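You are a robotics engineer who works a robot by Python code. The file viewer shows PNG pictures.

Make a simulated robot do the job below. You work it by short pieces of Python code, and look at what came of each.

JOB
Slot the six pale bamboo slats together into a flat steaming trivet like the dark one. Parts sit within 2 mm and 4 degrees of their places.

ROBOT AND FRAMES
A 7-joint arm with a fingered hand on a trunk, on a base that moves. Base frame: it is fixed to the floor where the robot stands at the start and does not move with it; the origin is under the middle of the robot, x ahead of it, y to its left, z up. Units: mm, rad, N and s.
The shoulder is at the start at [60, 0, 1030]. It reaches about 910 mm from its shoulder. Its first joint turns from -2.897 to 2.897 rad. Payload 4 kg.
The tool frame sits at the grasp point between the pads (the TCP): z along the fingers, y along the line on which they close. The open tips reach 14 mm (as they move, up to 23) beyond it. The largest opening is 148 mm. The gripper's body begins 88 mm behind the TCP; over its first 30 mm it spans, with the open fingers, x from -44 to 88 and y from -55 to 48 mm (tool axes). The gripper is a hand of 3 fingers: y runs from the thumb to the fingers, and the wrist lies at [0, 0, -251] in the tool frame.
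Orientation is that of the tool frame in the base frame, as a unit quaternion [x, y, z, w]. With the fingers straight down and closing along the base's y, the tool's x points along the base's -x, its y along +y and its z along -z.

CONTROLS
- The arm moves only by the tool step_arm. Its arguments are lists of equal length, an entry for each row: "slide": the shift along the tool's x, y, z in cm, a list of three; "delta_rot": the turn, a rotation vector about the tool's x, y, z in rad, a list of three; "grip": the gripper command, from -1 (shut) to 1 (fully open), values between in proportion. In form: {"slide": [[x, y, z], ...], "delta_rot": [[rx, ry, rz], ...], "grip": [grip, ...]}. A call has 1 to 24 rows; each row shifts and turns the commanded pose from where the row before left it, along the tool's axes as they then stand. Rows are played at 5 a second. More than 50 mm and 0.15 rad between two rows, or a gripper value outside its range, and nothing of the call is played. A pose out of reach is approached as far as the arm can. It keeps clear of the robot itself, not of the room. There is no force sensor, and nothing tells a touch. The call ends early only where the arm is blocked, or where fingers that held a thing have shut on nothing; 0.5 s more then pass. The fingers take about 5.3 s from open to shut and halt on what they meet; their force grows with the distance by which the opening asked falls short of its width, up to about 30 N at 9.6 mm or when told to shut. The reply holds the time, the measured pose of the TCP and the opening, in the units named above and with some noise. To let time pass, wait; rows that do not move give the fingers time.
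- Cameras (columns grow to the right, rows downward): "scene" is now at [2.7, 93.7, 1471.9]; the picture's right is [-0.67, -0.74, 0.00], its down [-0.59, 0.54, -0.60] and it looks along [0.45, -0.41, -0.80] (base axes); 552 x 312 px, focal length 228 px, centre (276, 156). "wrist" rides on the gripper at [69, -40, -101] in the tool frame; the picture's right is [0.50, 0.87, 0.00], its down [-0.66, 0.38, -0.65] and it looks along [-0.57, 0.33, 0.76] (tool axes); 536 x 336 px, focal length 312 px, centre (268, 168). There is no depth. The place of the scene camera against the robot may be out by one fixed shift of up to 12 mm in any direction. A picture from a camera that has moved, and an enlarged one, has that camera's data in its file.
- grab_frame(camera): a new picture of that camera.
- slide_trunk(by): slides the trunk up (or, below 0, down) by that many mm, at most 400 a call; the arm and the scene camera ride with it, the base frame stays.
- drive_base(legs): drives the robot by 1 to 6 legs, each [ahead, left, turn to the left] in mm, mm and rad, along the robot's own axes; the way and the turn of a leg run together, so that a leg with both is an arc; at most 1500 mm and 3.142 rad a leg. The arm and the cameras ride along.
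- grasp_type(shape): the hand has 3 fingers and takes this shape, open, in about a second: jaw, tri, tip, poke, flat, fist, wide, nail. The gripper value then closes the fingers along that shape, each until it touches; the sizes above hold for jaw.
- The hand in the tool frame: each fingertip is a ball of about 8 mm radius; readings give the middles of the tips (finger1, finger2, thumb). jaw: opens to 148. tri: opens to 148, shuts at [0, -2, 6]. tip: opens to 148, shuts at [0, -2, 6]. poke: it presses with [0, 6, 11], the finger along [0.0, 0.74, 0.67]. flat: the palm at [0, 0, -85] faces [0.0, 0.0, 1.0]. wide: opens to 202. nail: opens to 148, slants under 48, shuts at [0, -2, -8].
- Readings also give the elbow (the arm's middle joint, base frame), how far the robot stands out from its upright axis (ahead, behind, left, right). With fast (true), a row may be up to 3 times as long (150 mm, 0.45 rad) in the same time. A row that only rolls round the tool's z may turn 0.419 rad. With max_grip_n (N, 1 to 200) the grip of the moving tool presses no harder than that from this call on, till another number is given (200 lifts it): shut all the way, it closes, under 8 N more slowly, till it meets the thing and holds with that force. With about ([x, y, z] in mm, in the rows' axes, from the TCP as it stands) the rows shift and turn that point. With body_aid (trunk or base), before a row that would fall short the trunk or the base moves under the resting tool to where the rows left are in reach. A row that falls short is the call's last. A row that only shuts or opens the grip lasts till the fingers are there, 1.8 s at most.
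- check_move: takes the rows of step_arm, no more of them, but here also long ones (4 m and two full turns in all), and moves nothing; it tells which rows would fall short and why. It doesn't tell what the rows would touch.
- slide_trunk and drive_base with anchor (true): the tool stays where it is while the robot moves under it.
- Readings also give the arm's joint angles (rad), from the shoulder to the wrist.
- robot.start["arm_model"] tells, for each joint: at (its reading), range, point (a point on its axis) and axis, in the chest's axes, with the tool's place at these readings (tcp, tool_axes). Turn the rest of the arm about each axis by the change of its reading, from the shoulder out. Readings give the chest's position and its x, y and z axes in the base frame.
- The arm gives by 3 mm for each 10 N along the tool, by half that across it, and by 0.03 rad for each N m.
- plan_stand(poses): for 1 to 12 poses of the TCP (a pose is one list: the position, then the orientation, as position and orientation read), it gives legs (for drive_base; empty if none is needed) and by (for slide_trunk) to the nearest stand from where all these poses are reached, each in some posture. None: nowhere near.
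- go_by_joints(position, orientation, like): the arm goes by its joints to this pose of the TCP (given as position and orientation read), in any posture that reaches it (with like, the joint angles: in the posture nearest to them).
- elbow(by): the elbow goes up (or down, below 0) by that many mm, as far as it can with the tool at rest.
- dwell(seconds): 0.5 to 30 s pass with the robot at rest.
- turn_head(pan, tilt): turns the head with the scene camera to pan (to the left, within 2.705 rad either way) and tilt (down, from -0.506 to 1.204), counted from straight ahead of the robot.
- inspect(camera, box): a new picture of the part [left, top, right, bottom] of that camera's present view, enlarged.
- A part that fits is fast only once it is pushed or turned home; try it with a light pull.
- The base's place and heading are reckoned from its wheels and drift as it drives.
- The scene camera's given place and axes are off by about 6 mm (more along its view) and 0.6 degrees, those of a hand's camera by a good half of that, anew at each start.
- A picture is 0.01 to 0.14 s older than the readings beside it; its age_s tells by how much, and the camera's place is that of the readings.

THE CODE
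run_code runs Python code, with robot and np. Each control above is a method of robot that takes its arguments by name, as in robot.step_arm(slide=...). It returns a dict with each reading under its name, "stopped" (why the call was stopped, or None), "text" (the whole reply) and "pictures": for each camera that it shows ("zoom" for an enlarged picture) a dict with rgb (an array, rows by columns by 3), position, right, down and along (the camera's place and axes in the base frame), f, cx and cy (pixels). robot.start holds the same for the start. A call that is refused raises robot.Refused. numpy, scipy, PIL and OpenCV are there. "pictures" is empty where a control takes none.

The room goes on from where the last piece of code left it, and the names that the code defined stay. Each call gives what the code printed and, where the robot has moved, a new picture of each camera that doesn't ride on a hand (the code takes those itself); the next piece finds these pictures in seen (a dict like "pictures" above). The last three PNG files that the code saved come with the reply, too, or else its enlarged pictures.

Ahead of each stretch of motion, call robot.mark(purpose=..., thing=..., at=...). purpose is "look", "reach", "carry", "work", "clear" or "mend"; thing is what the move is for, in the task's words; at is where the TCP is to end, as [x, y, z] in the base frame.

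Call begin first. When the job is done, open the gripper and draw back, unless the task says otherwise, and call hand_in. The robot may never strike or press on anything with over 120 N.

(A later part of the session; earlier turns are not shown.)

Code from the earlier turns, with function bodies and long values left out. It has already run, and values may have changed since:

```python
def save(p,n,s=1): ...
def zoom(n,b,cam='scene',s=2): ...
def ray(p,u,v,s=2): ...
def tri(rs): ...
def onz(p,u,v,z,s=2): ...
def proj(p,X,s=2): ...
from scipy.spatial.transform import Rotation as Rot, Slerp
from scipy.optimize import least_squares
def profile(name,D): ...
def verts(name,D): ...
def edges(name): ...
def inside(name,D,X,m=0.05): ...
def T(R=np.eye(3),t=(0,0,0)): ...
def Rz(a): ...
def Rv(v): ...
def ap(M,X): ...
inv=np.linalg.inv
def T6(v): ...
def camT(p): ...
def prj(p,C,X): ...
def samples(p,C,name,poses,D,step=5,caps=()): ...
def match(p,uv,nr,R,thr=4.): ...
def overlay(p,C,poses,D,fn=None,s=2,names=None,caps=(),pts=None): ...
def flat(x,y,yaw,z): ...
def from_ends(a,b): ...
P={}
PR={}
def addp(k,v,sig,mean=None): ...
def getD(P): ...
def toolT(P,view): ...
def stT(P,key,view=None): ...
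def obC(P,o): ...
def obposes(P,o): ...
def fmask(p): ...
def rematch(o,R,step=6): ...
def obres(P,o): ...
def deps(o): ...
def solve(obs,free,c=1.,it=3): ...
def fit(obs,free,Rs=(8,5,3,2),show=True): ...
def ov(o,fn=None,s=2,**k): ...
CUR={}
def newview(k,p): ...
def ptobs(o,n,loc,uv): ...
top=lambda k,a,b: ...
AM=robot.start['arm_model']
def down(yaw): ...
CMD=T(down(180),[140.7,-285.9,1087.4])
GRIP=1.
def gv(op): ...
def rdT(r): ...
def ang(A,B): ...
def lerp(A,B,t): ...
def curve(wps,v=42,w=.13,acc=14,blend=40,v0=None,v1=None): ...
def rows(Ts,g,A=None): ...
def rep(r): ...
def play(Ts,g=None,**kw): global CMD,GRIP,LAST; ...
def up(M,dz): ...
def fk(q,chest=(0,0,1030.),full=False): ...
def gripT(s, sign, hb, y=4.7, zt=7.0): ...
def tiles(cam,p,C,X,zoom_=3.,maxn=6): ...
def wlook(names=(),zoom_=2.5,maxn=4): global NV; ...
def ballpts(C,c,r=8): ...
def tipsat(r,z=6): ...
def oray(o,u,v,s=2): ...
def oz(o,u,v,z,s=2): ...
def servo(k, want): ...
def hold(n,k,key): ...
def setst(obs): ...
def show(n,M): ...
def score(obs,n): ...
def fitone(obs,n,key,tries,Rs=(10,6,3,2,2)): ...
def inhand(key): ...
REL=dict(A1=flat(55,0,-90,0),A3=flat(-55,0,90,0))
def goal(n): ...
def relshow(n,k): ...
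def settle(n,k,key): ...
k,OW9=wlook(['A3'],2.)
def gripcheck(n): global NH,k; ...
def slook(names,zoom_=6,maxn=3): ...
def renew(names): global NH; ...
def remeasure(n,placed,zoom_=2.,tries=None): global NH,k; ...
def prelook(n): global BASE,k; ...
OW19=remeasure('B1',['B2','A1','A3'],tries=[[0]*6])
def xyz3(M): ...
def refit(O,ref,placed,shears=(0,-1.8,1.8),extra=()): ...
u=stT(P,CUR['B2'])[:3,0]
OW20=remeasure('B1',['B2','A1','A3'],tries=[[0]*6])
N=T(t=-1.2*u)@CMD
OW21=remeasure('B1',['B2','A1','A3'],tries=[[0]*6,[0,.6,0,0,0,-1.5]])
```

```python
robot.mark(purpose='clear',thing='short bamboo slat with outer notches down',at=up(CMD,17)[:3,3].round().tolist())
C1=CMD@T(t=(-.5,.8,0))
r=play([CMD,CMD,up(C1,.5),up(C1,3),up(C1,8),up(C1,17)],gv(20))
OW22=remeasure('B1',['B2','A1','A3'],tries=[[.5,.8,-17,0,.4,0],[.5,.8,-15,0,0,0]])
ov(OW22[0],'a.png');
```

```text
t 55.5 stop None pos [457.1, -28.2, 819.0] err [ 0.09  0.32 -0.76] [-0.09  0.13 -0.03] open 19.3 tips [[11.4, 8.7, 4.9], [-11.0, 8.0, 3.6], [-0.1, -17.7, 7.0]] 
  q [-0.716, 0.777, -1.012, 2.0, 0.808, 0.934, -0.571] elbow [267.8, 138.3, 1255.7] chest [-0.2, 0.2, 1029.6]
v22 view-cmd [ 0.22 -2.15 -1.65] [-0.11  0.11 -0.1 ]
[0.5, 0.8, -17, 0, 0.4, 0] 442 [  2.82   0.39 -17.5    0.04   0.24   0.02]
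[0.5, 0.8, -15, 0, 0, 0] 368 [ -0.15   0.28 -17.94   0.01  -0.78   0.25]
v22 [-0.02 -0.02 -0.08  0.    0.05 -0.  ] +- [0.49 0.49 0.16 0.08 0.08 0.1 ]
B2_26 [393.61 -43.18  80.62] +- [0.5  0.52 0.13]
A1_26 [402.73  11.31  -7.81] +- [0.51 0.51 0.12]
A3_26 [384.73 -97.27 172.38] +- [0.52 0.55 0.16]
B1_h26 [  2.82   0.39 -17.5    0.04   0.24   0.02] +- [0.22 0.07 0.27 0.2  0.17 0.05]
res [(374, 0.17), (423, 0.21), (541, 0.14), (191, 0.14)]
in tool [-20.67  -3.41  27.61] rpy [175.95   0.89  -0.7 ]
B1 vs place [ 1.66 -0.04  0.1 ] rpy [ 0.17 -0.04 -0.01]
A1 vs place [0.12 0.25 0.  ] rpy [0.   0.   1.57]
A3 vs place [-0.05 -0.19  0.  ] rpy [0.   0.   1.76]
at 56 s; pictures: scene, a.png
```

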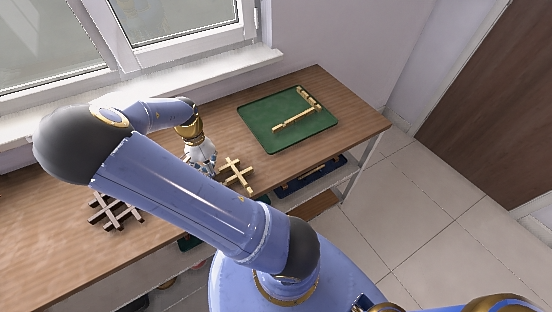

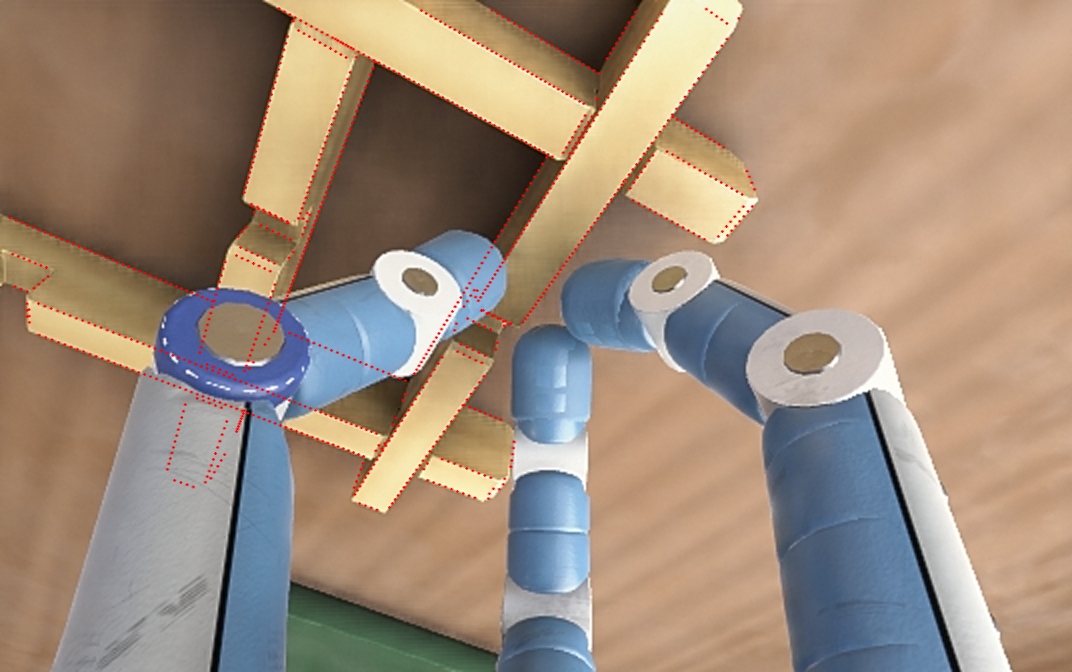

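```python
settle('B1',k,'B1_p')
G=stT(P,'A2_0')@gripT(31,1,5.5,y=5,zt=6);print(G[:3,3])
assert np.linalg.norm(G[:3,3]-[454,-400,807])<4
robot.mark(purpose='reach',thing='long bamboo slat in the tray',at=G[:3,3].round().tolist())
Ts=curve([CMD,up(CMD,45),up(G,58),up(G,14)],v=42,acc=11,blend=35,v0=10,v1=5)
r=play(Ts,[GRIP]+[gv(38)]*(len(Ts)-1))
OW23=prelook('A2')
ov(OW23[0],'a.png');
```

```text
[ 453.96 -399.68  807.41]
t 58.8 stop None pos [454.8, -400.2, 821.7] err [ 0.84 -0.52  0.29] [ 0.08 -0.09 -0.02] open 38.6 tips [[22.6, 13.4, 6.5], [-24.2, 13.0, 5.3], [-0.2, -27.3, 6.1]] 
  q [0.298, 1.037, -0.894, 1.339, 0.827, 1.152, -1.161] elbow [338.9, -113.0, 1177.8] chest [0.1, -1.1, 1028.9]
v23 view-cmd [ 0.07 -1.86 -1.59] [ 0.16 -0.05 -0.01]
cw [-0.66 -3.85 -2.14  0.19 -0.18 -0.2 ] [0.25 0.77 0.89 0.07 0.08 0.09]
z [779.32   4.72] [1.25 0.46]
v23 [ 0.23 -0.09 -0.23 -0.04 -0.05 -0.04] [0.3  0.26 0.3  0.08 0.08 0.06]
A2_0 [ 445.3  -429.93   83.2 ] [0.3  0.27 0.1 ]
in tool [-29.49  -5.27  24.07] rpy [-179.93   -0.12    0.05]
at 59 s; pictures: scene, a.png
```

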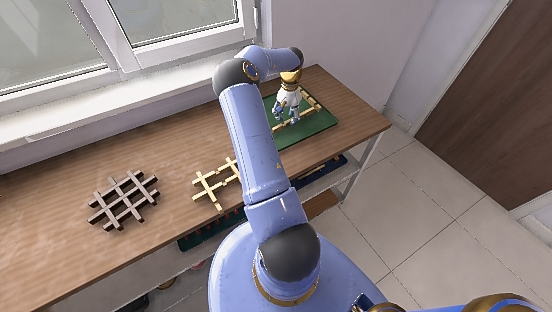

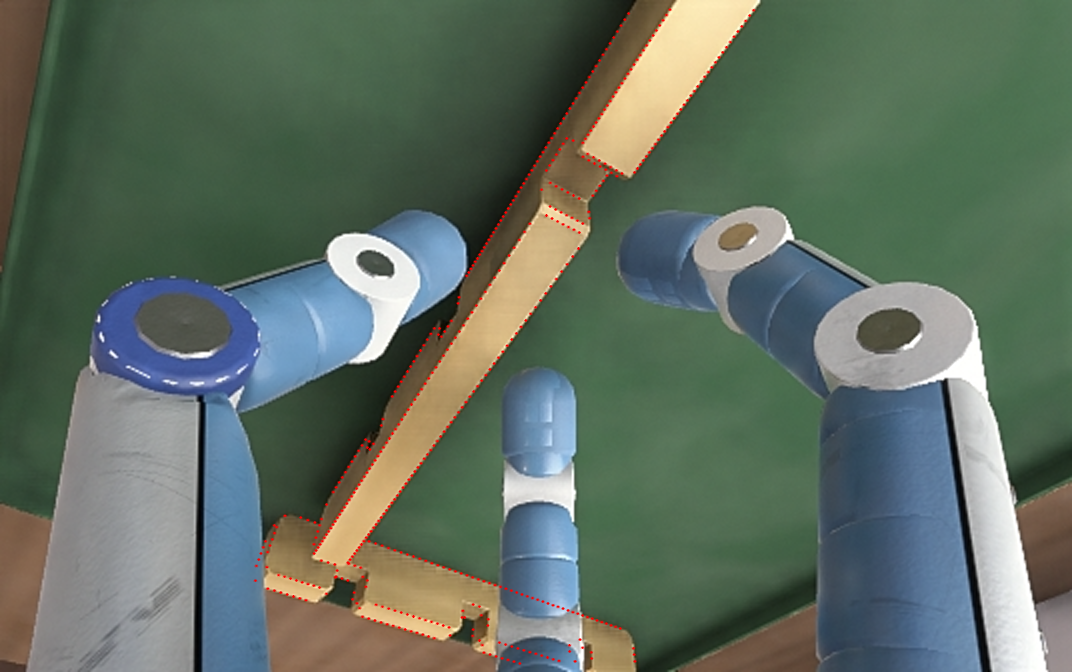

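```python
G=servo(k,stT(P,'A2_0')@gripT(32,1,6,y=5,zt=6));print(G[:3,3]-CMD[:3,3])
assert np.linalg.norm(G[:3,3]-CMD[:3,3])<15
r=play(curve([CMD,G],v=7,acc=7))
r=play([CMD]*2,-1,max_grip_n=15)
OW24=gripcheck('A2')
ov(OW24[0],'a.png');
```

```text
[  0.1    2.56 -12.14]
t 59.9 stop None pos [455.1, -396.1, 808.6] err [ 1.05  1.02 -0.67] [ 0.1  -0.25  0.03] open 38.6 tips [[22.6, 13.4, 6.5], [-24.2, 13.0, 5.3], [-0.2, -27.3, 6.1]] 
  q [0.295, 1.045, -0.88, 1.358, 0.836, 1.122, -1.168] elbow [340.9, -112.8, 1174.8] chest [0.1, -0.9, 1028.9]
t 61.8 stop None pos [455.1, -396.1, 808.5] err [ 1.05  1.02 -0.77] [ 0.18 -0.17  0.03] open 14.2 tips [[6.1, 7.7, 3.5], [-6.5, 7.0, 2.4], [0.3, -14.6, 5.6]] 
  q [0.295, 1.045, -0.88, 1.358, 0.836, 1.124, -1.168] elbow [340.9, -112.8, 1174.8] chest [0.1, -1.0, 1028.9]
v24 view-cmd [-0.84 -2.31 -1.99] [ 0.13 -0.13  0.13]
[0, 0, 0, 0, 0, 0] 477 [-1.82 -0.4  -0.   -4.04 -0.13 -0.75]
[2, 1, 0, 0, 0, 0] 415 [ 0.27 -0.33  0.24 -4.06  0.34 -0.91]
[-2, -1, 0, 0, 0, 0] 477 [-1.83 -0.4  -0.01 -4.05 -0.12 -0.75]
v24 [ 0.31  0.55 -0.18  0.   -0.01 -0.08] +- [0.44 0.29 0.3  0.09 0.09 0.09]
A2_h27 [-1.82 -0.4  -0.   -4.05 -0.13 -0.75] +- [0.3  0.14 0.41 0.21 0.19 0.07]
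res [(208, 0.1), (189, 0.08), (256, 0.12)]
in tool [-33.04  -3.91  11.35] rpy [175.99   0.12   0.84]
moved [-1.51 -0.99  0.18] rpy [-4.04 -0.14 -0.66]
at 62 s; pictures: scene, a.png
```

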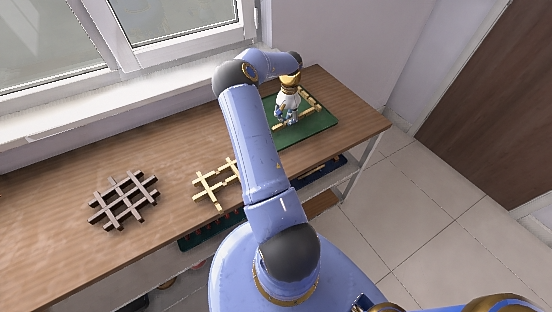

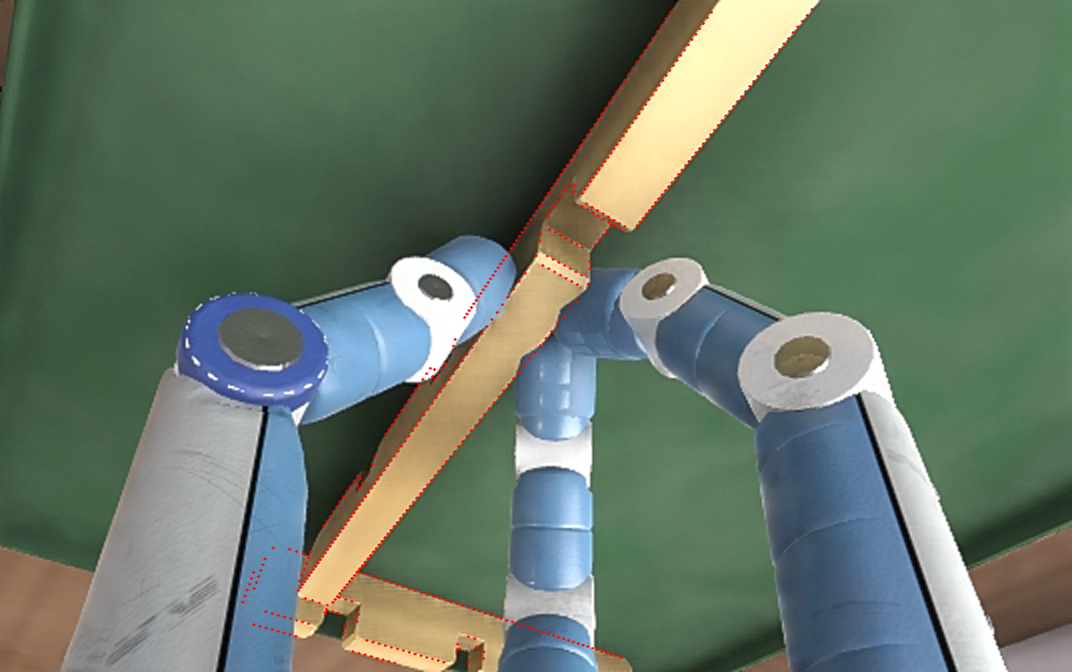

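```python
REL['A2']=flat(0,0,90,0)
Gp=stT(P,CUR['B2'])@REL['A2']@flat(0,0,1,0)@inv(inhand(CUR['A2']));print(Gp[:3,3])
assert np.linalg.norm(Gp[:3,3]-[361,-35,803])<4
robot.mark(purpose='carry',thing='long bamboo slat',at=Gp[:3,3].round().tolist())
r=play(curve([CMD,up(CMD,66),up(Gp,70),up(Gp,33)],v=38,acc=10,blend=28,v0=6,v1=5))
OW25=remeasure('A2',['B2','A1','A3','B1'])
ov(OW25[1],'a.png');ov(OW25[0],'b.png');
```

```text
[361.46 -34.2  802.21]
t 65.9 stop None pos [361.4, -33.2, 834.1] err [-0.06  1.   -1.11] [-0.    0.14 -0.04] open 13.3 tips [[6.0, 6.2, 3.2], [-7.1, 6.2, 3.5], [0.4, -16.1, 6.0]] 
  q [-0.665, 0.325, -0.785, 2.393, 0.311, 0.538, -1.801] elbow [181.3, 61.3, 1343.0] chest [0.5, -1.4, 1030.2]
v25 view-cmd [ 1.6  -0.67 -1.19] [ 0.03  0.01 -0.22]
[0, 0, 0, 0, 0, 0] 535 [ 0.2   1.44 -1.36  0.91 -1.65 -0.29]
[1.5, 0, -1, 0, 0, 0] 535 [ 0.2   1.44 -1.36  0.91 -1.65 -0.29]
[-1.5, 0, -1, 0, 0, 0] 535 [ 0.2   1.44 -1.36  0.91 -1.65 -0.29]
v25 [ 0.02 -0.    0.61  0.05  0.01  0.  ] +- [0.49 0.49 0.14 0.07 0.08 0.1 ]
B2_28 [394.35 -42.11  80.58] +- [0.5  0.5  0.12]
A1_28 [403.34  12.29  -7.83] +- [0.5  0.51 0.13]
A3_28 [385.37 -96.35 172.21] +- [0.51 0.5  0.12]
B1_28 [448.96 -49.59  80.59] +- [0.53 0.54 0.16]
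A2_h28 [ 0.2   1.44 -1.36  0.91 -1.65 -0.29] +- [0.2  0.08 0.31 0.16 0.18 0.06]
res [(325, 0.12), (462, 0.12), (387, 0.14), (401, 0.13), (275, 0.16)]
in tool [-32.82  -5.25  12.81] rpy [176.91   1.78   1.03]
A2 vs place [-0.92  3.19 29.83] rpy [ 0.94 -1.66  0.51]
A1 vs place [-0.04  0.14  0.  ] rpy [0.   0.   1.58]
A3 vs place [-0.02 -0.03  0.  ] rpy [0.   0.   1.63]
B1 vs place [ 1.57 -0.1   0.  ] rpy [0. 0. 0.]
at 66 s; pictures: scene, a.png, b.png
```

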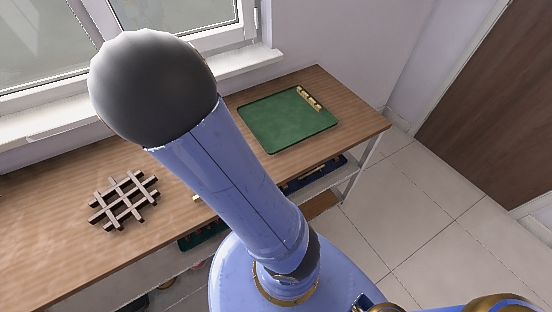

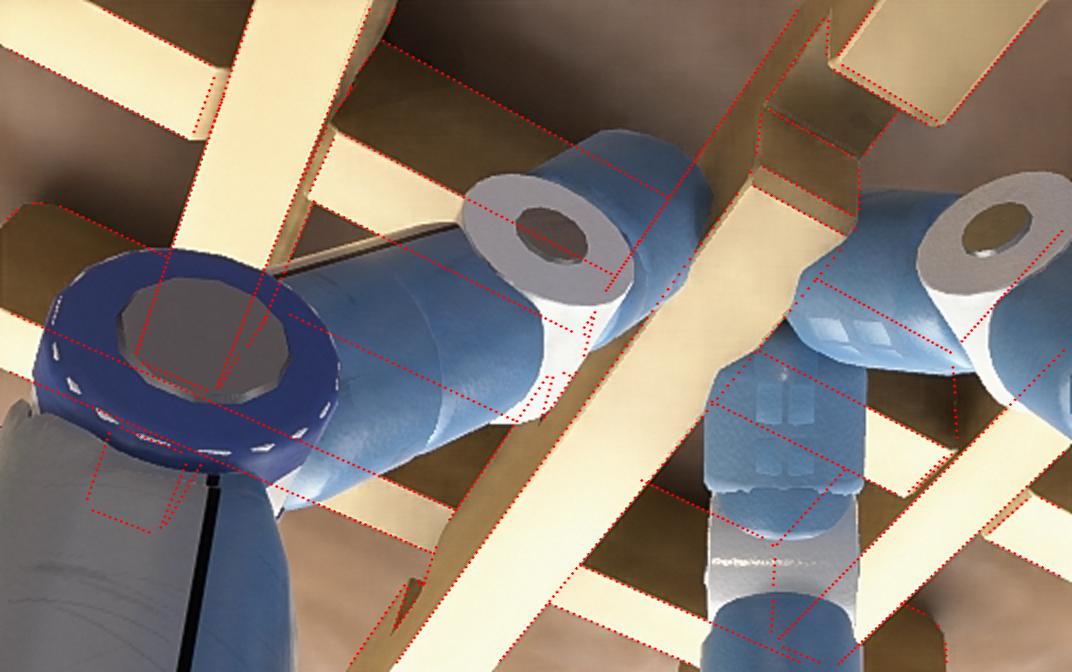

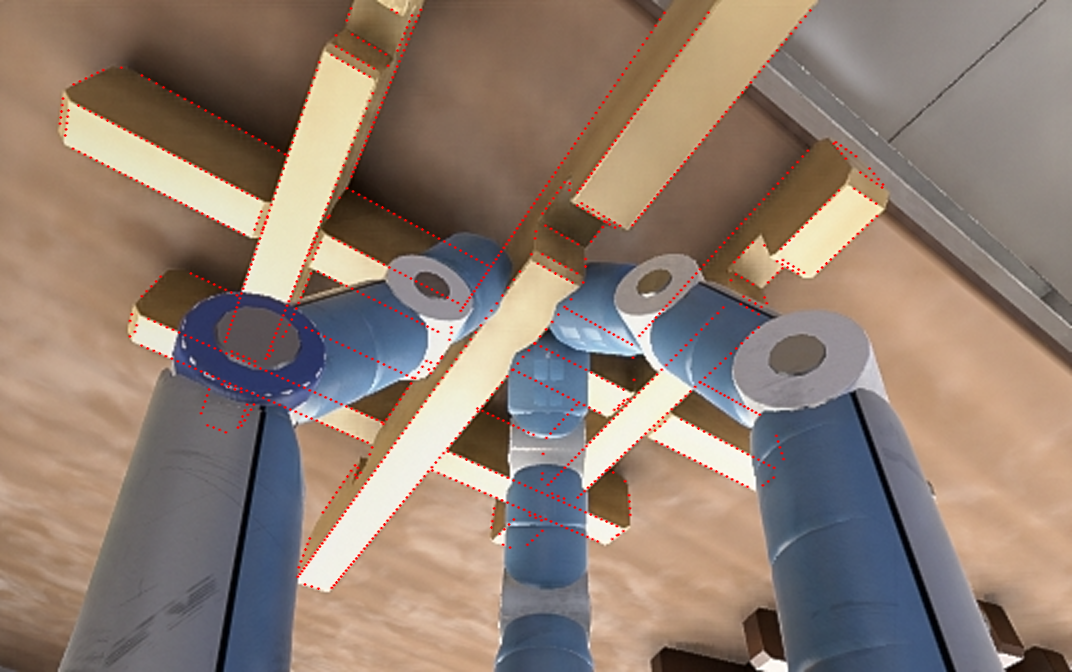

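```python
def want(n,dx=0,dy=0,yaw=0):return stT(P,CUR['B2'])@REL[n]@flat(dx,dy,yaw,0)@inv(inhand(CUR[n]))
Gp=servo(k,want('A2',0,-.25,1.1));print(Gp[:3,3]-CMD[:3,3])
r=play([lerp(CMD,up(Gp,29),.6)]+[up(Gp,h) for h in(27.5,23,18,15)])
OW26=remeasure('A2',['B2','A1','A3','B1'],tries=[[0]*6])
ov(OW26[1],'a.png');
```

```text
[ -0.82   3.08 -30.71]
t 67.1 stop None pos [360.4, -31.0, 818.7] err [-0.24  0.11 -0.81] [ 0.   -0.06 -0.33] open 13.3 tips [[7.3, 5.6, 3.4], [-7.1, 6.2, 3.5], [0.4, -16.1, 6.0]] 
  q [-0.597, 0.34, -0.712, 2.435, 0.391, 0.445, -1.878] elbow [190.2, 58.8, 1338.6] chest [0.5, -1.4, 1030.2]
v26 view-cmd [ 1.17 -1.45 -2.11] [ 0.03  0.04 -0.34]
[0, 0, 0, 0, 0, 0] 462 [-0.01 -0.28  0.46  0.11  0.71  0.6 ]
v26 [ 0.   -0.03 -0.52  0.04 -0.05  0.  ] +- [0.49 0.49 0.14 0.08 0.08 0.1 ]
B2_29 [394.81 -42.23  80.66] +- [0.51 0.5  0.13]
A1_29 [403.74  12.2   -7.81] +- [0.5  0.51 0.13]
A3_29 [385.91 -96.49 172.3 ] +- [0.51 0.5  0.13]
B1_29 [449.35 -49.61  80.61] +- [0.53 0.53 0.18]
A2_h29 [-0.01 -0.28  0.46  0.11  0.71  0.6 ] +- [0.23 0.1  0.37 0.18 0.24 0.07]
res [(311, 0.12), (315, 0.14), (379, 0.12), (277, 0.13), (267, 0.14)]
in tool [-32.85  -5.    12.33] rpy [177.     1.04   0.47]
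A2 vs place [ 0.76  0.3  15.69] rpy [0.12 0.74 1.51]
A1 vs place [-0.02  0.16  0.  ] rpy [0.   0.   1.52]
A3 vs place [-0.02 -0.02  0.  ] rpy [0.   0.   1.64]
B1 vs place [ 1.57 -0.01  0.  ] rpy [ 0.    0.   -0.05]
at 67 s; pictures: scene, a.png
```

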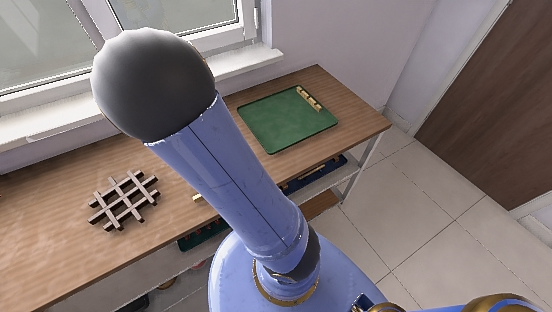

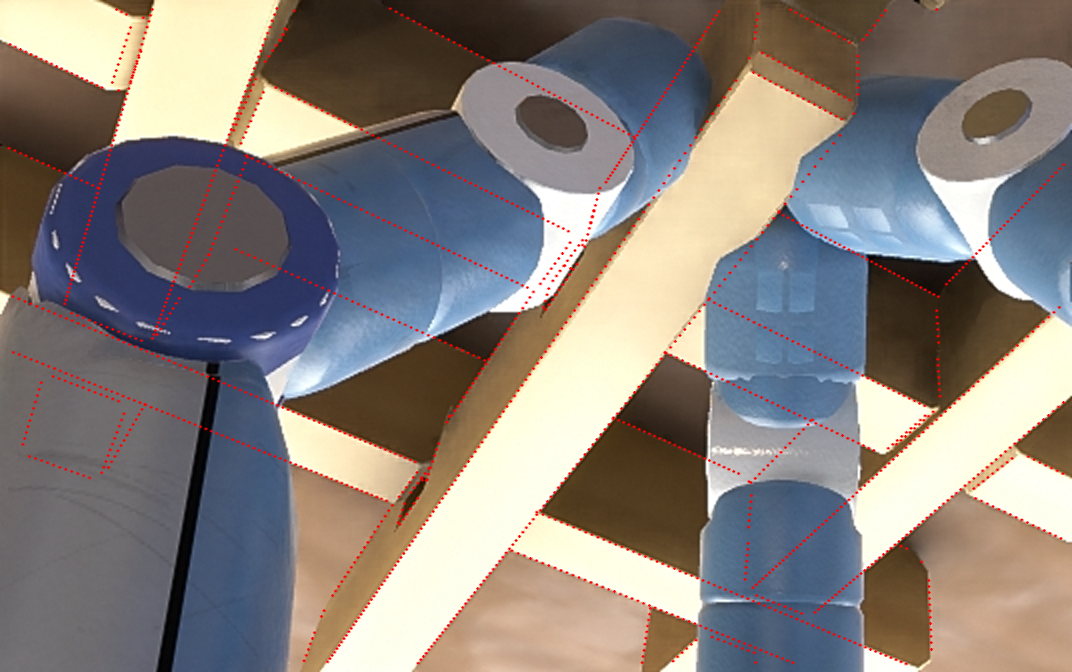

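```python
Rn=(stT(P,CUR['B2'])@REL['A2'])[:3,:3]
Gp=T(t=Rn@[-.7,-.4,-15.4])@CMD
r=play([up(Gp,h) for h in(14.5,12.5,10.5,8.5,6,3.5,1.2,0)])
OW27=remeasure('A2',['B2','A1','A3','B1'],tries=[[0]*6])
ov(OW27[0],'a.png');
```

```text
t 69.0 stop None pos [361.5, -30.0, 802.5] err [ 0.1   0.83 -1.61] [ 0.   -0.06 -0.33] open 13.3 tips [[7.3, 5.6, 3.4], [-7.1, 6.2, 3.5], [0.4, -16.1, 6.0]] 
  q [-0.532, 0.384, -0.642, 2.436, 0.452, 0.4, -1.932] elbow [202.8, 58.6, 1329.0] chest [0.4, -1.4, 1030.2]
v27 view-cmd [ 0.79 -1.42 -2.09] [ 0.01 -0.13 -0.3 ]
[0, 0, 0, 0, 0, 0] 398 [-0.06  0.17 -0.39  0.06 -0.65 -0.29]
v27 [-0.03 -0.04 -0.75  0.04 -0.01  0.  ] +- [0.49 0.49 0.13 0.07 0.08 0.1 ]
B2_30 [394.5  -42.17  81.04] +- [0.51 0.5  0.13]
A1_30 [403.18  12.07  -7.87] +- [0.5  0.51 0.14]
A3_30 [386.06 -96.49 172.1 ] +- [0.51 0.5  0.12]
B1_30 [449.07 -49.85  81.05] +- [0.53 0.53 0.18]
A2_h30 [-0.06  0.17 -0.39  0.06 -0.65 -0.29] +- [0.3  0.12 0.42 0.19 0.3  0.09]
res [(299, 0.12), (272, 0.16), (385, 0.1), (198, 0.18), (350, 0.1)]
in tool [-32.9   -5.15  12.73] rpy [177.07   1.7    0.72]
A2 vs place [-0.    0.07  0.23] rpy [0.16 0.23 0.88]
A1 vs place [ 0.13 -0.06  0.  ] rpy [0.   0.   1.09]
A3 vs place [-0.13 -0.03  0.  ] rpy [0.   0.   1.06]
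B1 vs place [ 0.91 -0.11  0.  ] rpy [0.   0.   0.01]
at 69 s; pictures: scene, a.png
```

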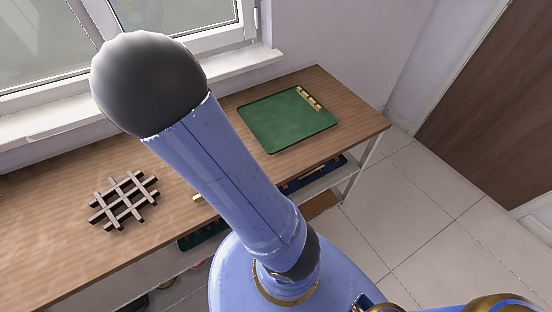

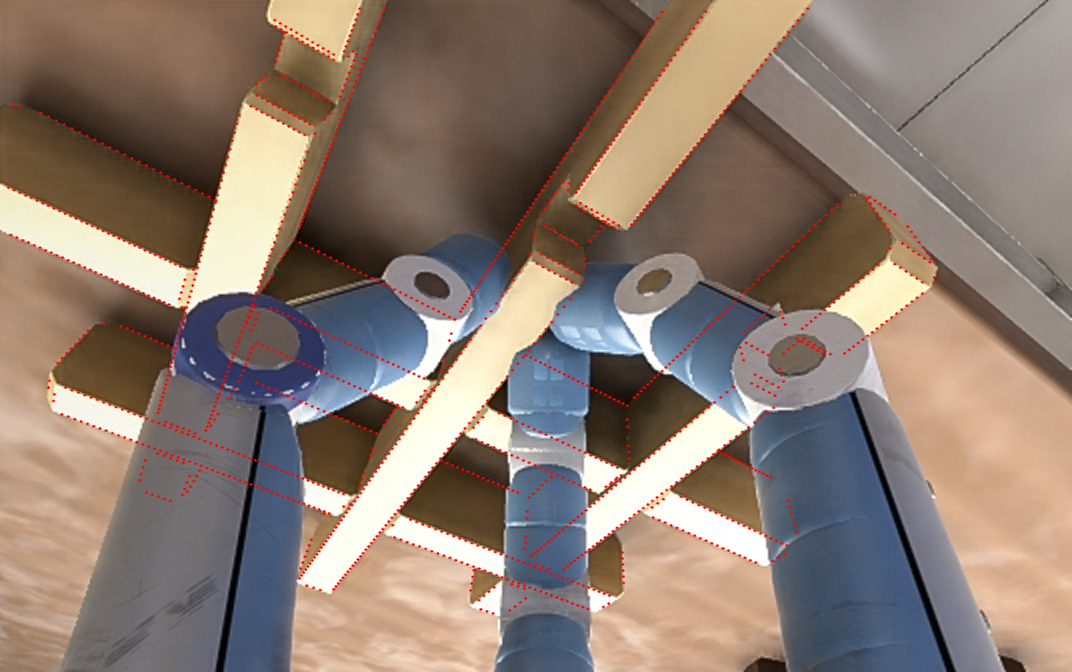

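```python
robot.mark(purpose='clear',thing='long bamboo slat',at=up(CMD,17)[:3,3].round().tolist())
C1=CMD@T(t=(.5,.9,0))
r=play([CMD,CMD,up(C1,.5),up(C1,3),up(C1,8),up(C1,17)],gv(20))
OW28=remeasure('A2',['B2','A1','A3','B1'],tries=[[-.5,.8,-17,0,0,0],[-2.5,.8,-17,0,0,0]])
ov(OW28[0],'a.png');
```

```text
t 71.3 stop None pos [360.4, -29.1, 820.4] err [-0.61  0.78 -0.64] [ 0.   -0.06 -0.33] open 20.4 tips [[12.7, 8.9, 5.7], [-12.9, 7.9, 3.5], [0.5, -18.7, 5.6]] 
  q [-0.63, 0.34, -0.742, 2.433, 0.403, 0.454, -1.887] elbow [187.0, 62.5, 1336.4] chest [0.4, -1.3, 1029.9]
v28 view-cmd [ 0.33  0.25 -1.51] [-0.01 -0.15 -0.33]
[-0.5, 0.8, -17, 0, 0, 0] 544 [ -0.53   0.68 -16.78  -0.21  -0.24  -0.23]
[-2.5, 0.8, -17, 0, 0, 0] 544 [ -0.53   0.68 -16.78  -0.21  -0.24  -0.23]
v28 [-0.02 -0.06 -0.05  0.02 -0.02  0.  ] +- [0.49 0.49 0.14 0.07 0.08 0.1 ]
B2_31 [394.4  -40.64  81.07] +- [0.5  0.5  0.12]
A1_31 [402.99  13.73  -7.93] +- [0.5  0.51 0.13]
A3_31 [385.9  -95.01 172.05] +- [0.51 0.5  0.13]
B1_31 [448.93 -48.28  81.06] +- [0.53 0.53 0.18]
A2_h31 [ -0.53   0.68 -16.78  -0.21  -0.24  -0.23] +- [0.28 0.1  0.39 0.19 0.16 0.05]
res [(284, 0.12), (437, 0.14), (375, 0.13), (418, 0.11), (231, 0.13)]
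in tool [-32.94  -4.96  29.53] rpy [176.87   1.95   0.94]
A2 vs place [ 0.29 -0.08  0.29] rpy [-0.05  0.01  0.58]
A1 vs place [0.05 0.05 0.  ] rpy [0. 0. 1.]
A3 vs place [-0.04  0.03  0.  ] rpy [0.   0.   0.98]
B1 vs place [ 0.91 -0.06  0.  ] rpy [ 0.    0.   -0.01]
at 71 s; pictures: scene, a.png
```

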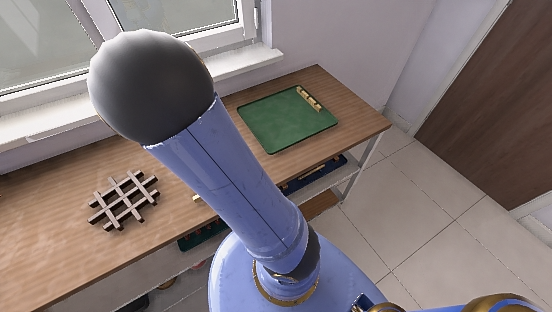

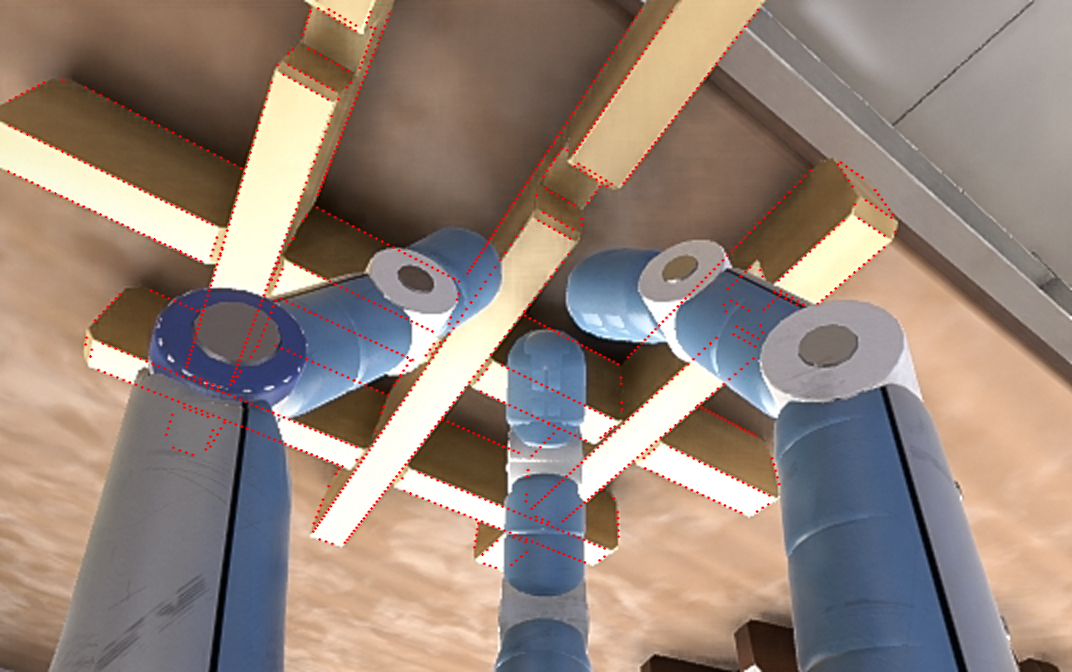

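```python
settle('A2',k,'A2_p')
RNG=np.array(AM['range'])
def ik(M,q0,chest=(0,0,1030.)):
    def f(q):
        E=fk(q,chest);return np.r_[E[:3,3]-M[:3,3],300*Rot.from_matrix(E[:3,:3]@M[:3,:3].T).as_rotvec(),1.*(q-q0)]
    s=least_squares(f,np.clip(q0,RNG[:,0]+1e-3,RNG[:,1]-1e-3),bounds=(RNG[:,0],RNG[:,1]));return s.x,np.linalg.norm(s.fun[:6])
def Ry(d):return T(Rv([0,np.radians(d),0]))
def pitched(Gl,p):return Gl@T(t=(0,0,6))@Ry(p)@T(t=(0,0,-6))
SB=stT(P,'B3_0')
G1l=pitched(gripT(-27.5,-1,5.5,y=5,zt=6),-16);print(SB@G1l)
def stand(x,y,psi,z=None):
    d=np.array([np.cos(np.radians(psi)),np.sin(np.radians(psi)),0]);ex=np.array([0,0,-1.]);ez=-d
    return T(np.c_[ex,np.cross(ez,ex),ez],[x,y,(P['z'][0] if z is None else z)+87.5])
FL=Ry(180)
G2l=FL@gripT(27.5,-1,6,y=5,zt=6)
def plan(x,y,psi):
    S=stand(x,y,psi);H1=S@G1l;H2=S@G2l
    mid=T(down(psi),[x,y,1010])
    fin=stT(P,CUR['B2'])@flat(0,55,180,0)@FL@G2l
    return [up(CMD,50),up(SB@G1l,50),SB@G1l,up(SB@G1l,70),up(H1,40),H1,H1@T(t=(0,0,-50)),mid,H2@T(t=(0,0,-50)),H2,up(H2,40),up(fin,80),fin]
for c in[(480,-250,60),(480,-250,75),(500,-200,77),(500,-200,90),(480,-330,60),(480,-330,77),(450,-330,77)]:
    W=plan(*c);q=np.array(LAST['joint angles']);A=CMD;print(c)
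    for i,B in enumerate(W):
        for t in(.25,.5,.75,1):q,e=ik(lerp(A,B,t),q)
        A=B
        if i in(2,5,7,9,12):pts=fk(q,full=True)[1];print('  ',i,q,round(e,1),'elb',pts[3].round(),'wr',pts[5].round())
print(W[9],W[12])
```

```text
[[  -0.94    0.21    0.27  468.94]
 [   0.2     0.98   -0.06 -563.58]
 [  -0.28    0.     -0.96  807.18]
 [   0.      0.      0.      1.  ]]
(480, -250, 60)
   2 [ 0.85  1.25 -0.51  0.68  0.76  1.14 -2.63] 0.0 elb [ 263. -260. 1106.] wr [ 401. -549. 1048.]
   5 [ 0.78  1.06 -0.37  1.35  1.26  1.87 -0.99] 0.0 elb [ 271. -228. 1164.] wr [ 358. -471.  965.]
   7 [-0.08  0.56 -0.92  1.46  0.45  1.34 -0.35] 0.0 elb [ 260.  -14. 1303.] wr [ 480. -250. 1261.]
   9 [-0.55  1.6  -1.2   1.28 -0.14  1.39  0.37] 0.0 elb [ 364.  148. 1006.] wr [616. -25. 894.]
   12 [-0.5   0.4  -0.78  2.47  0.66  0.47 -0.69] 0.0 elb [ 209.   53. 1329.] wr [ 341.  -60. 1054.]
(480, -250, 75)
   2 [ 0.85  1.25 -0.51  0.68  0.76  1.14 -2.63] 0.0 elb [ 263. -260. 1106.] wr [ 401. -549. 1048.]
   5 [ 1.28  1.33  0.79  0.99  0.31  1.7  -0.52] 0.0 elb [ 179. -312. 1086.] wr [ 420. -495.  965.]
   7 [ 0.98  0.48  0.63  1.46 -0.29  1.29 -0.06] 0.0 elb [ 179. -139. 1315.] wr [ 480. -250. 1261.]
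   9 [ 0.08  1.06  0.12  1.61 -1.4   1.77  1.12] 0.0 elb [ 371.  -21. 1163.] wr [553.   2. 894.]
   12 [ 0.54  0.32  0.35  2.47 -0.28  0.39  0.22] 0.0 elb [ 185.  -60. 1339.] wr [ 341.  -60. 1054.]
(500, -200, 77)
   2 [ 0.85  1.25 -0.51  0.68  0.76  1.14 -2.63] 0.0 elb [ 263. -260. 1106.] wr [ 401. -549. 1048.]
   5 [ 1.23  1.27  0.76  1.14  0.37  1.59 -0.55] 0.0 elb [ 193. -302. 1106.] wr [ 448. -447.  965.]
   7 [ 0.85  0.45  0.6   1.49 -0.26  1.28 -0.  ] 0.0 elb [ 191. -118. 1319.] wr [ 500. -200. 1261.]
   9 [-0.04  1.08  0.09  1.54 -1.33  1.79  1.09] 0.0 elb [ 374.   17. 1156.] wr [564.  55. 894.]
   12 [ 0.47  0.31  0.28  2.47 -0.22  0.39  0.16] 0.0 elb [ 186.  -53. 1340.] wr [ 341.  -60. 1054.]
(500, -200, 90)
   2 [ 0.85  1.25 -0.51  0.68  0.76  1.14 -2.63] 0.0 elb [ 263. -260. 1106.] wr [ 401. -549. 1048.]
   5 [ 1.05  1.39  0.75  0.78  0.29  1.9  -0.55] 0.0 elb [ 248. -279. 1065.] wr [ 505. -452.  965.]
   7 [ 1.11  0.59  1.03  1.49 -0.51  1.35 -0.04] 0.0 elb [ 178. -168. 1299.] wr [ 500. -200. 1261.]
   9 [ 0.16  1.04  0.37  1.79 -1.64  1.89  1.22] 0.0 elb [ 366.  -35. 1172.] wr [505.  63. 894.]
   12 [ 1.17  0.55  1.07  2.47 -0.94  0.61  0.84] 0.0 elb [ 165. -164. 1307.] wr [ 341.  -60. 1054.]
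(480, -330, 60)
   2 [ 0.85  1.25 -0.51  0.68  0.76  1.14 -2.63] 0.0 elb [ 263. -260. 1106.] wr [ 401. -549. 1048.]
   5 [ 1.38  1.38  0.82  0.86  0.34  1.65 -0.44] 0.0 elb [ 149. -324. 1069.] wr [ 358. -551.  965.]
   7 [ 0.99  0.61  0.55  1.23 -0.31  1.38  0.06] 0.0 elb [ 196. -174. 1287.] wr [ 480. -330. 1261.]
   9 [ 0.18  1.21 -0.01  1.23 -1.3   1.78  0.89] 0.0 elb [ 382.  -60. 1116.] wr [ 616. -105.  894.]
   12 [ 0.5   0.31  0.31  2.47 -0.25  0.39  0.18] 0.0 elb [ 185.  -56. 1340.] wr [ 341.  -60. 1054.]
(480, -330, 77)
   2 [ 0.85  1.25 -0.51  0.68  0.76  1.14 -2.63] 0.0 elb [ 263. -260. 1106.] wr [ 401. -549. 1048.]
   5 [ 1.2   1.57  1.1   0.44  0.    2.01 -0.38] 23.2 elb [ 212. -302. 1015.] wr [ 409. -557.  970.]
   7 [ 1.09  0.66  0.73  1.23 -0.42  1.41 -0.17] 0.0 elb [ 187. -190. 1280.] wr [ 480. -330. 1261.]
   9 [ 0.27  1.06  0.16  1.62 -1.6   1.71  1.1 ] 0.0 elb [ 361.  -78. 1164.] wr [544. -75. 894.]
   12 [ 0.66  0.33  0.48  2.47 -0.4   0.41  0.32] 0.0 elb [ 182.  -73. 1338.] wr [ 341.  -60. 1054.]
(450, -330, 77)
   2 [ 0.85  1.25 -0.51  0.68  0.76  1.14 -2.63] 0.0 elb [ 263. -260. 1106.] wr [ 401. -549. 1048.]
   5 [ 1.28  1.54  1.08  0.53  0.    2.01 -0.4 ] 13.7 elb [ 189. -313. 1022.] wr [ 388. -565.  968.]
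   7 [ 1.19  0.59  0.77  1.35 -0.41  1.36 -0.2 ] 0.0 elb [ 161. -184. 1296.] wr [ 450. -330. 1261.]
   9 [ 0.33  1.02  0.21  1.75 -1.63  1.74  1.18] 0.0 elb [ 352.  -92. 1176.] wr [514. -75. 894.]
   12 [ 0.72  0.34  0.55  2.47 -0.45  0.42  0.38] 0.0 elb [ 180.  -80. 1336.] wr [ 341.  -60. 1054.]
[[   0.      0.97   -0.22  457.57]
 [  -0.     -0.22   -0.97 -319.43]
 [  -1.      0.      0.    894.32]
 [   0.      0.      0.      1.  ]] [[  0.16   0.99  -0.   340.74]
 [  0.99  -0.16  -0.   -60.05]
 [ -0.     0.    -1.   803.19]
 [  0.     0.     0.     1.  ]]
at 71 s; pictures: none, as the robot has not moved
```

```python
OS2=slook(['B3']);o=OS2[0]
pts=np.array([ap(SB,[s,t,794.5-SB[2,3]]) for t in(-15,-20,-25) for s in np.arange(-90,90,3)])
ov(o,'a.png',pts=pts,names=['B3'])
G2l=FL@pitched(gripT(27.5,-1,6,y=5,zt=6),6)
ZT=P['z'].sum()
S=stand(485,-318,58,ZT);H1=S@G1l;H2=S@G2l;print(H1,H2,sep='\n')
mid=T(down(58),[485,-318,1015])
REL['B3']=flat(0,55,180,0)@FL
fin=stT(P,CUR['B2'])@REL['B3']@G2l
W=[up(CMD,50),up(SB@G1l,50),SB@G1l,up(SB@G1l,70),up(H1,40),H1,H1@T(t=(0,0,-50)),mid,H2@T(t=(0,0,-50)),H2,up(H2,40),up(fin,80),fin]
print(robot.check_move(**rows(W,GRIP))['text'])
```

```text
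[[   0.15    0.85    0.51  483.27]
 [   0.23   -0.53    0.82 -330.21]
 [   0.96   -0.     -0.28  900.7 ]
 [   0.      0.      0.      1.  ]]
[[   0.06    0.85   -0.53  495.58]
 [   0.09   -0.53   -0.84 -310.5 ]
 [  -0.99    0.     -0.1   899.67]
 [   0.      0.      0.      1.  ]]
would fall short: row 5, 6, 7, 8 (row 5: the arm is stretched; short by 223.0 mm and 2.129 rad; another posture of the arm reaches the last pose; with body_aid the robot looks for a place from which the rows are in reach)
fingertips at the last pose, as now bent (base frame): [[352.0, -49.0, 799.0], [347.0, -74.0, 796.0], [322.0, -57.0, 796.0]]
at 71 s; pictures: scene, a.png
```

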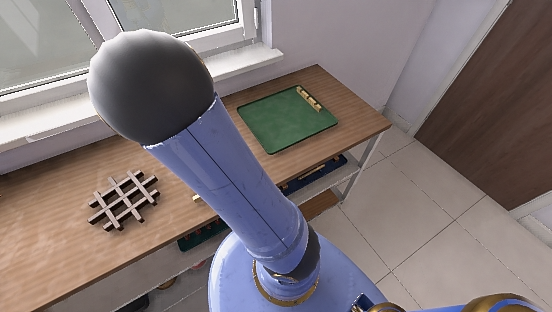

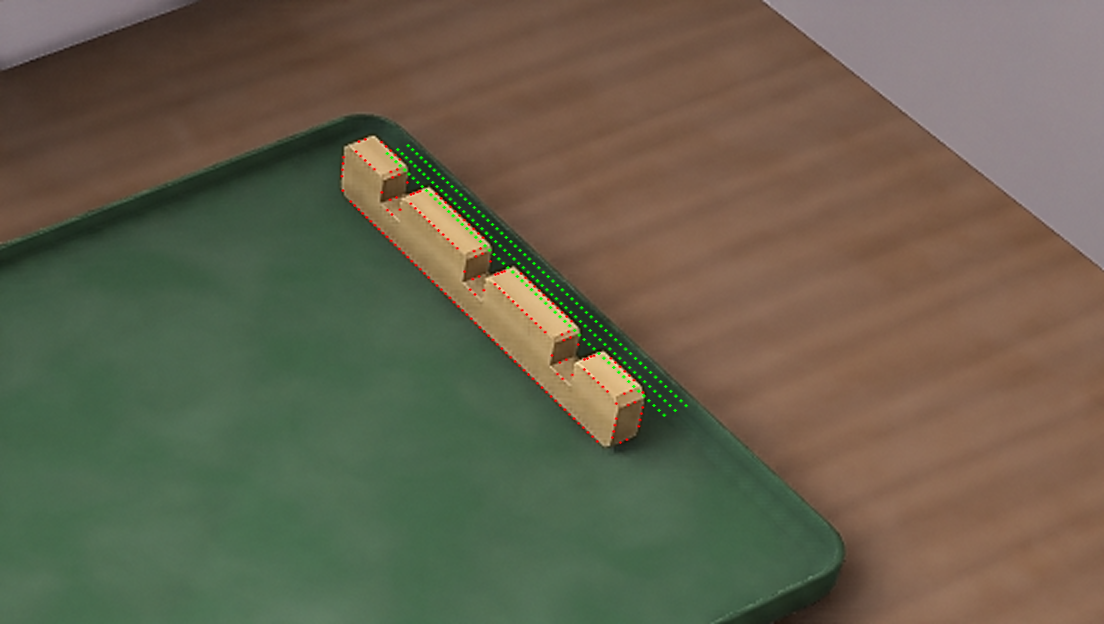

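```python
G1l=pitched(gripT(-27.5,-1,3.,y=5,zt=6),-16)
def hp(psi,pit,pos):return T(down(psi)@Ry(pit)[:3,:3],pos)
def seq(x,y,psi):
    S=stand(x,y,psi,ZT);H1=S@G1l;H2=S@G2l;G=SB@G1l
    via=hp(psi+38,5,[x,y-75,940]);mid=hp(psi,-5,[x,y,1015])
    return [up(CMD,50),up(G,50),G,up(G,55),via,up(H1,35),H1,H1@T(t=(0,0,-32)),up(H1@T(t=(0,0,-40)),90)@Ry(-30),mid,up(H2@T(t=(0,0,-50)),80)@Ry(30),H2@T(t=(0,0,-40)),H2,up(H2,40),hp(psi+10,-20,[420,-200,930]),up(fin,70),fin]
for c in[(485,-318,58),(470,-315,55),(485,-318,50)]:
    W=seq(*c);print(c,[int(np.linalg.norm(ap(M,[0,0,-251])-[60,0,1030])) for M in W])
    print(robot.check_move(**rows(W,GRIP))['text'])
```

```text
(485, -318, 58) [309, 649, 646, 650, 616, 610, 612, 627, 615, 579, 586, 600, 585, 579, 432, 304, 290]
every row is in reach
fingertips at the last pose, as now bent (base frame): [[352.0, -49.0, 799.0], [347.0, -74.0, 796.0], [322.0, -57.0, 797.0]]
(470, -315, 55) [309, 649, 646, 650, 603, 589, 591, 605, 595, 567, 583, 599, 582, 577, 436, 304, 290]
every row is in reach
fingertips at the last pose, as now bent (base frame): [[352.0, -49.0, 799.0], [347.0, -74.0, 796.0], [322.0, -57.0, 796.0]]
(485, -318, 50) [309, 649, 646, 650, 614, 579, 581, 593, 588, 582, 619, 636, 617, 612, 443, 304, 290]
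every row is in reach
fingertips at the last pose, as now bent (base frame): [[352.0, -49.0, 799.0], [347.0, -74.0, 796.0], [322.0, -57.0, 796.0]]
at 71 s; pictures: scene
```

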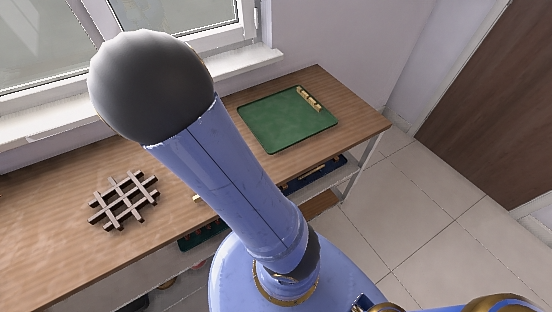

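```python
G1l=pitched(gripT(-27.5,-1,4.3,y=5,zt=6),-16)
G=SB@G1l;print(G[:3,3])
robot.mark(purpose='reach',thing='last short bamboo slat (three notches, lying upside down)',at=G[:3,3].round().tolist())
Ts=curve([CMD,up(CMD,45),up(G,58),up(G,16)],v=42,acc=11,blend=35,v0=10,v1=5)
r=play(Ts,[GRIP]+[gv(36)]*(len(Ts)-1))
OW29=prelook('B3')
ov(OW29[0],'a.png');show('want',inv(G1l))
```

```text
[ 468.94 -563.58  805.98]
t 75.6 stop None pos [468.0, -564.1, 821.7] err [-0.94 -0.52 -0.28] [ 0.08 -0.32 -0.24] open 35.4 tips [[23.1, 12.6, 5.4], [-23.0, 12.5, 6.1], [0.3, -26.2, 6.2]] 
  q [0.85, 1.236, -0.538, 0.672, 0.778, 1.173, -2.621] elbow [259.6, -261.4, 1110.9] chest [0.3, -1.6, 1029.9]
v29 view-cmd [-0.4  -2.04 -1.98] [ 0.22 -0.18 -0.21]
cw [-0.6  -3.93 -1.82  0.18 -0.22 -0.17] [0.24 0.72 0.79 0.06 0.07 0.07]
z [778.9    4.77] [1.15 0.45]
v29 [-0.19  0.44 -0.21  0.01 -0.02  0.01] [0.37 0.31 0.26 0.09 0.08 0.08]
B3_0 [ 496.34 -574.9   -12.18] [0.37 0.31 0.11]
in tool [-20.99  -3.65  31.79] rpy [179.8  -16.14 179.81]
want [-25.25  -5.    17.71] rpy [180. -16. 180.]
at 76 s; pictures: scene, a.png
```

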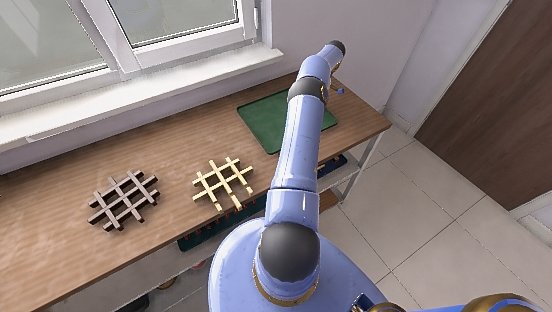

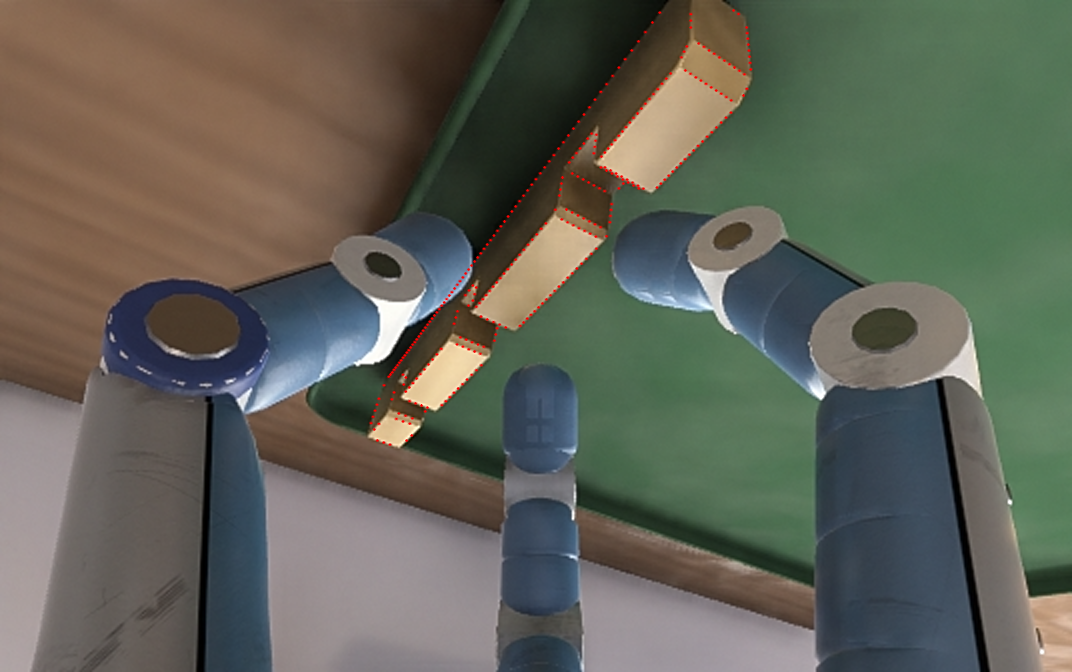

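```python
G=servo(k,stT(P,'B3_0')@G1l);print(G[:3,3]-CMD[:3,3])
assert np.linalg.norm(G[:3,3]-CMD[:3,3])<17
r=play(curve([CMD,G],v=7,acc=7))
r=play([CMD]*2,-1,max_grip_n=15)
OW30=gripcheck('B3')
ov(OW30[0],'a.png')
fr=renew(['B2','A1','A3','B1','A2']);OS3=slook(['B2','A1','A3','B1','A2'])
fit(OS3,fr,(6,3,2,2))
for n in('A1','A3','B1','A2'):relshow(n,k)
ov(OS3[0],'b.png');
```

```text
[  0.13   1.37 -14.65]
t 76.5 stop None pos [469.8, -561.5, 804.9] err [ 0.72  0.71 -2.43] [ 0.05 -0.13 -0.  ] open 35.6 tips [[23.1, 12.6, 5.4], [-23.0, 12.5, 6.1], [0.3, -26.2, 6.2]] 
  q [0.841, 1.243, -0.531, 0.705, 0.777, 1.134, -2.646] elbow [263.2, -257.2, 1108.2] chest [0.3, -1.6, 1029.9]
t 78.1 stop None pos [469.8, -561.5, 804.9] err [ 0.72  0.71 -2.43] [ 0.05 -0.13 -0.  ] open 15.7 tips [[6.1, 8.5, 2.6], [-5.4, 8.3, 3.4], [-0.2, -14.3, 6.4]] 
  q [0.841, 1.243, -0.531, 0.705, 0.777, 1.134, -2.644] elbow [263.2, -257.2, 1108.2] chest [0.4, -1.6, 1029.9]
v30 view-cmd [-1.14 -1.74 -2.43] [-0.02 -0.18  0.07]
[0, 0, 0, 0, 0, 0] 520 [-0.94  2.37  1.07  4.31  0.71  1.41]
[2, 1, 0, 0, 0, 0] 520 [-0.94  2.37  1.07  4.31  0.71  1.41]
[-2, -1, 0, 0, 0, 0] 130 [-2.52  0.84  0.74 -2.47 -0.21  1.13]
v30 [-0.  0.  0. -0.  0.  0.] +- [0.5 0.5 0.5 0.1 0.1 0.1]
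B3_h32 [-0.94  2.37  1.07  4.31  0.71  1.41] +- [0.12 0.06 0.1  0.16 0.08 0.05]
res [(143, 0.14), (242, 0.16), (212, 0.21)]
in tool [-25.69  -2.45  16.03] rpy [-175.11  -16.68  178.79]
moved [-0.94  2.37  1.07] rpy [4.32 0.66 1.43]
B2_33 [394.28 -41.94  81.05] +- [0.1  0.15 0.08]
A1_33 [402.99  12.4   -8.01] +- [0.2  0.1  0.12]
A3_33 [385.82 -96.33 172.05] +- [0.19 0.12 0.12]
B1_33 [448.72 -49.77  81.05] +- [0.13 0.25 0.14]
A2_33 [394.2  -41.76 171.68] +- [0.21 0.09 0.08]
res [(747, 0.12), (385, 0.14)]
A1 vs place [0.14 0.04 0.  ] rpy [0.   0.   0.94]
A3 vs place [-0.11  0.04  0.  ] rpy [0.   0.   1.01]
B1 vs place [0.75 0.01 0.  ] rpy [0.   0.   0.01]
A2 vs place [ 0.11 -0.17  0.  ] rpy [0.   0.   0.63]
at 78 s; pictures: scene, a.png, b.png
```

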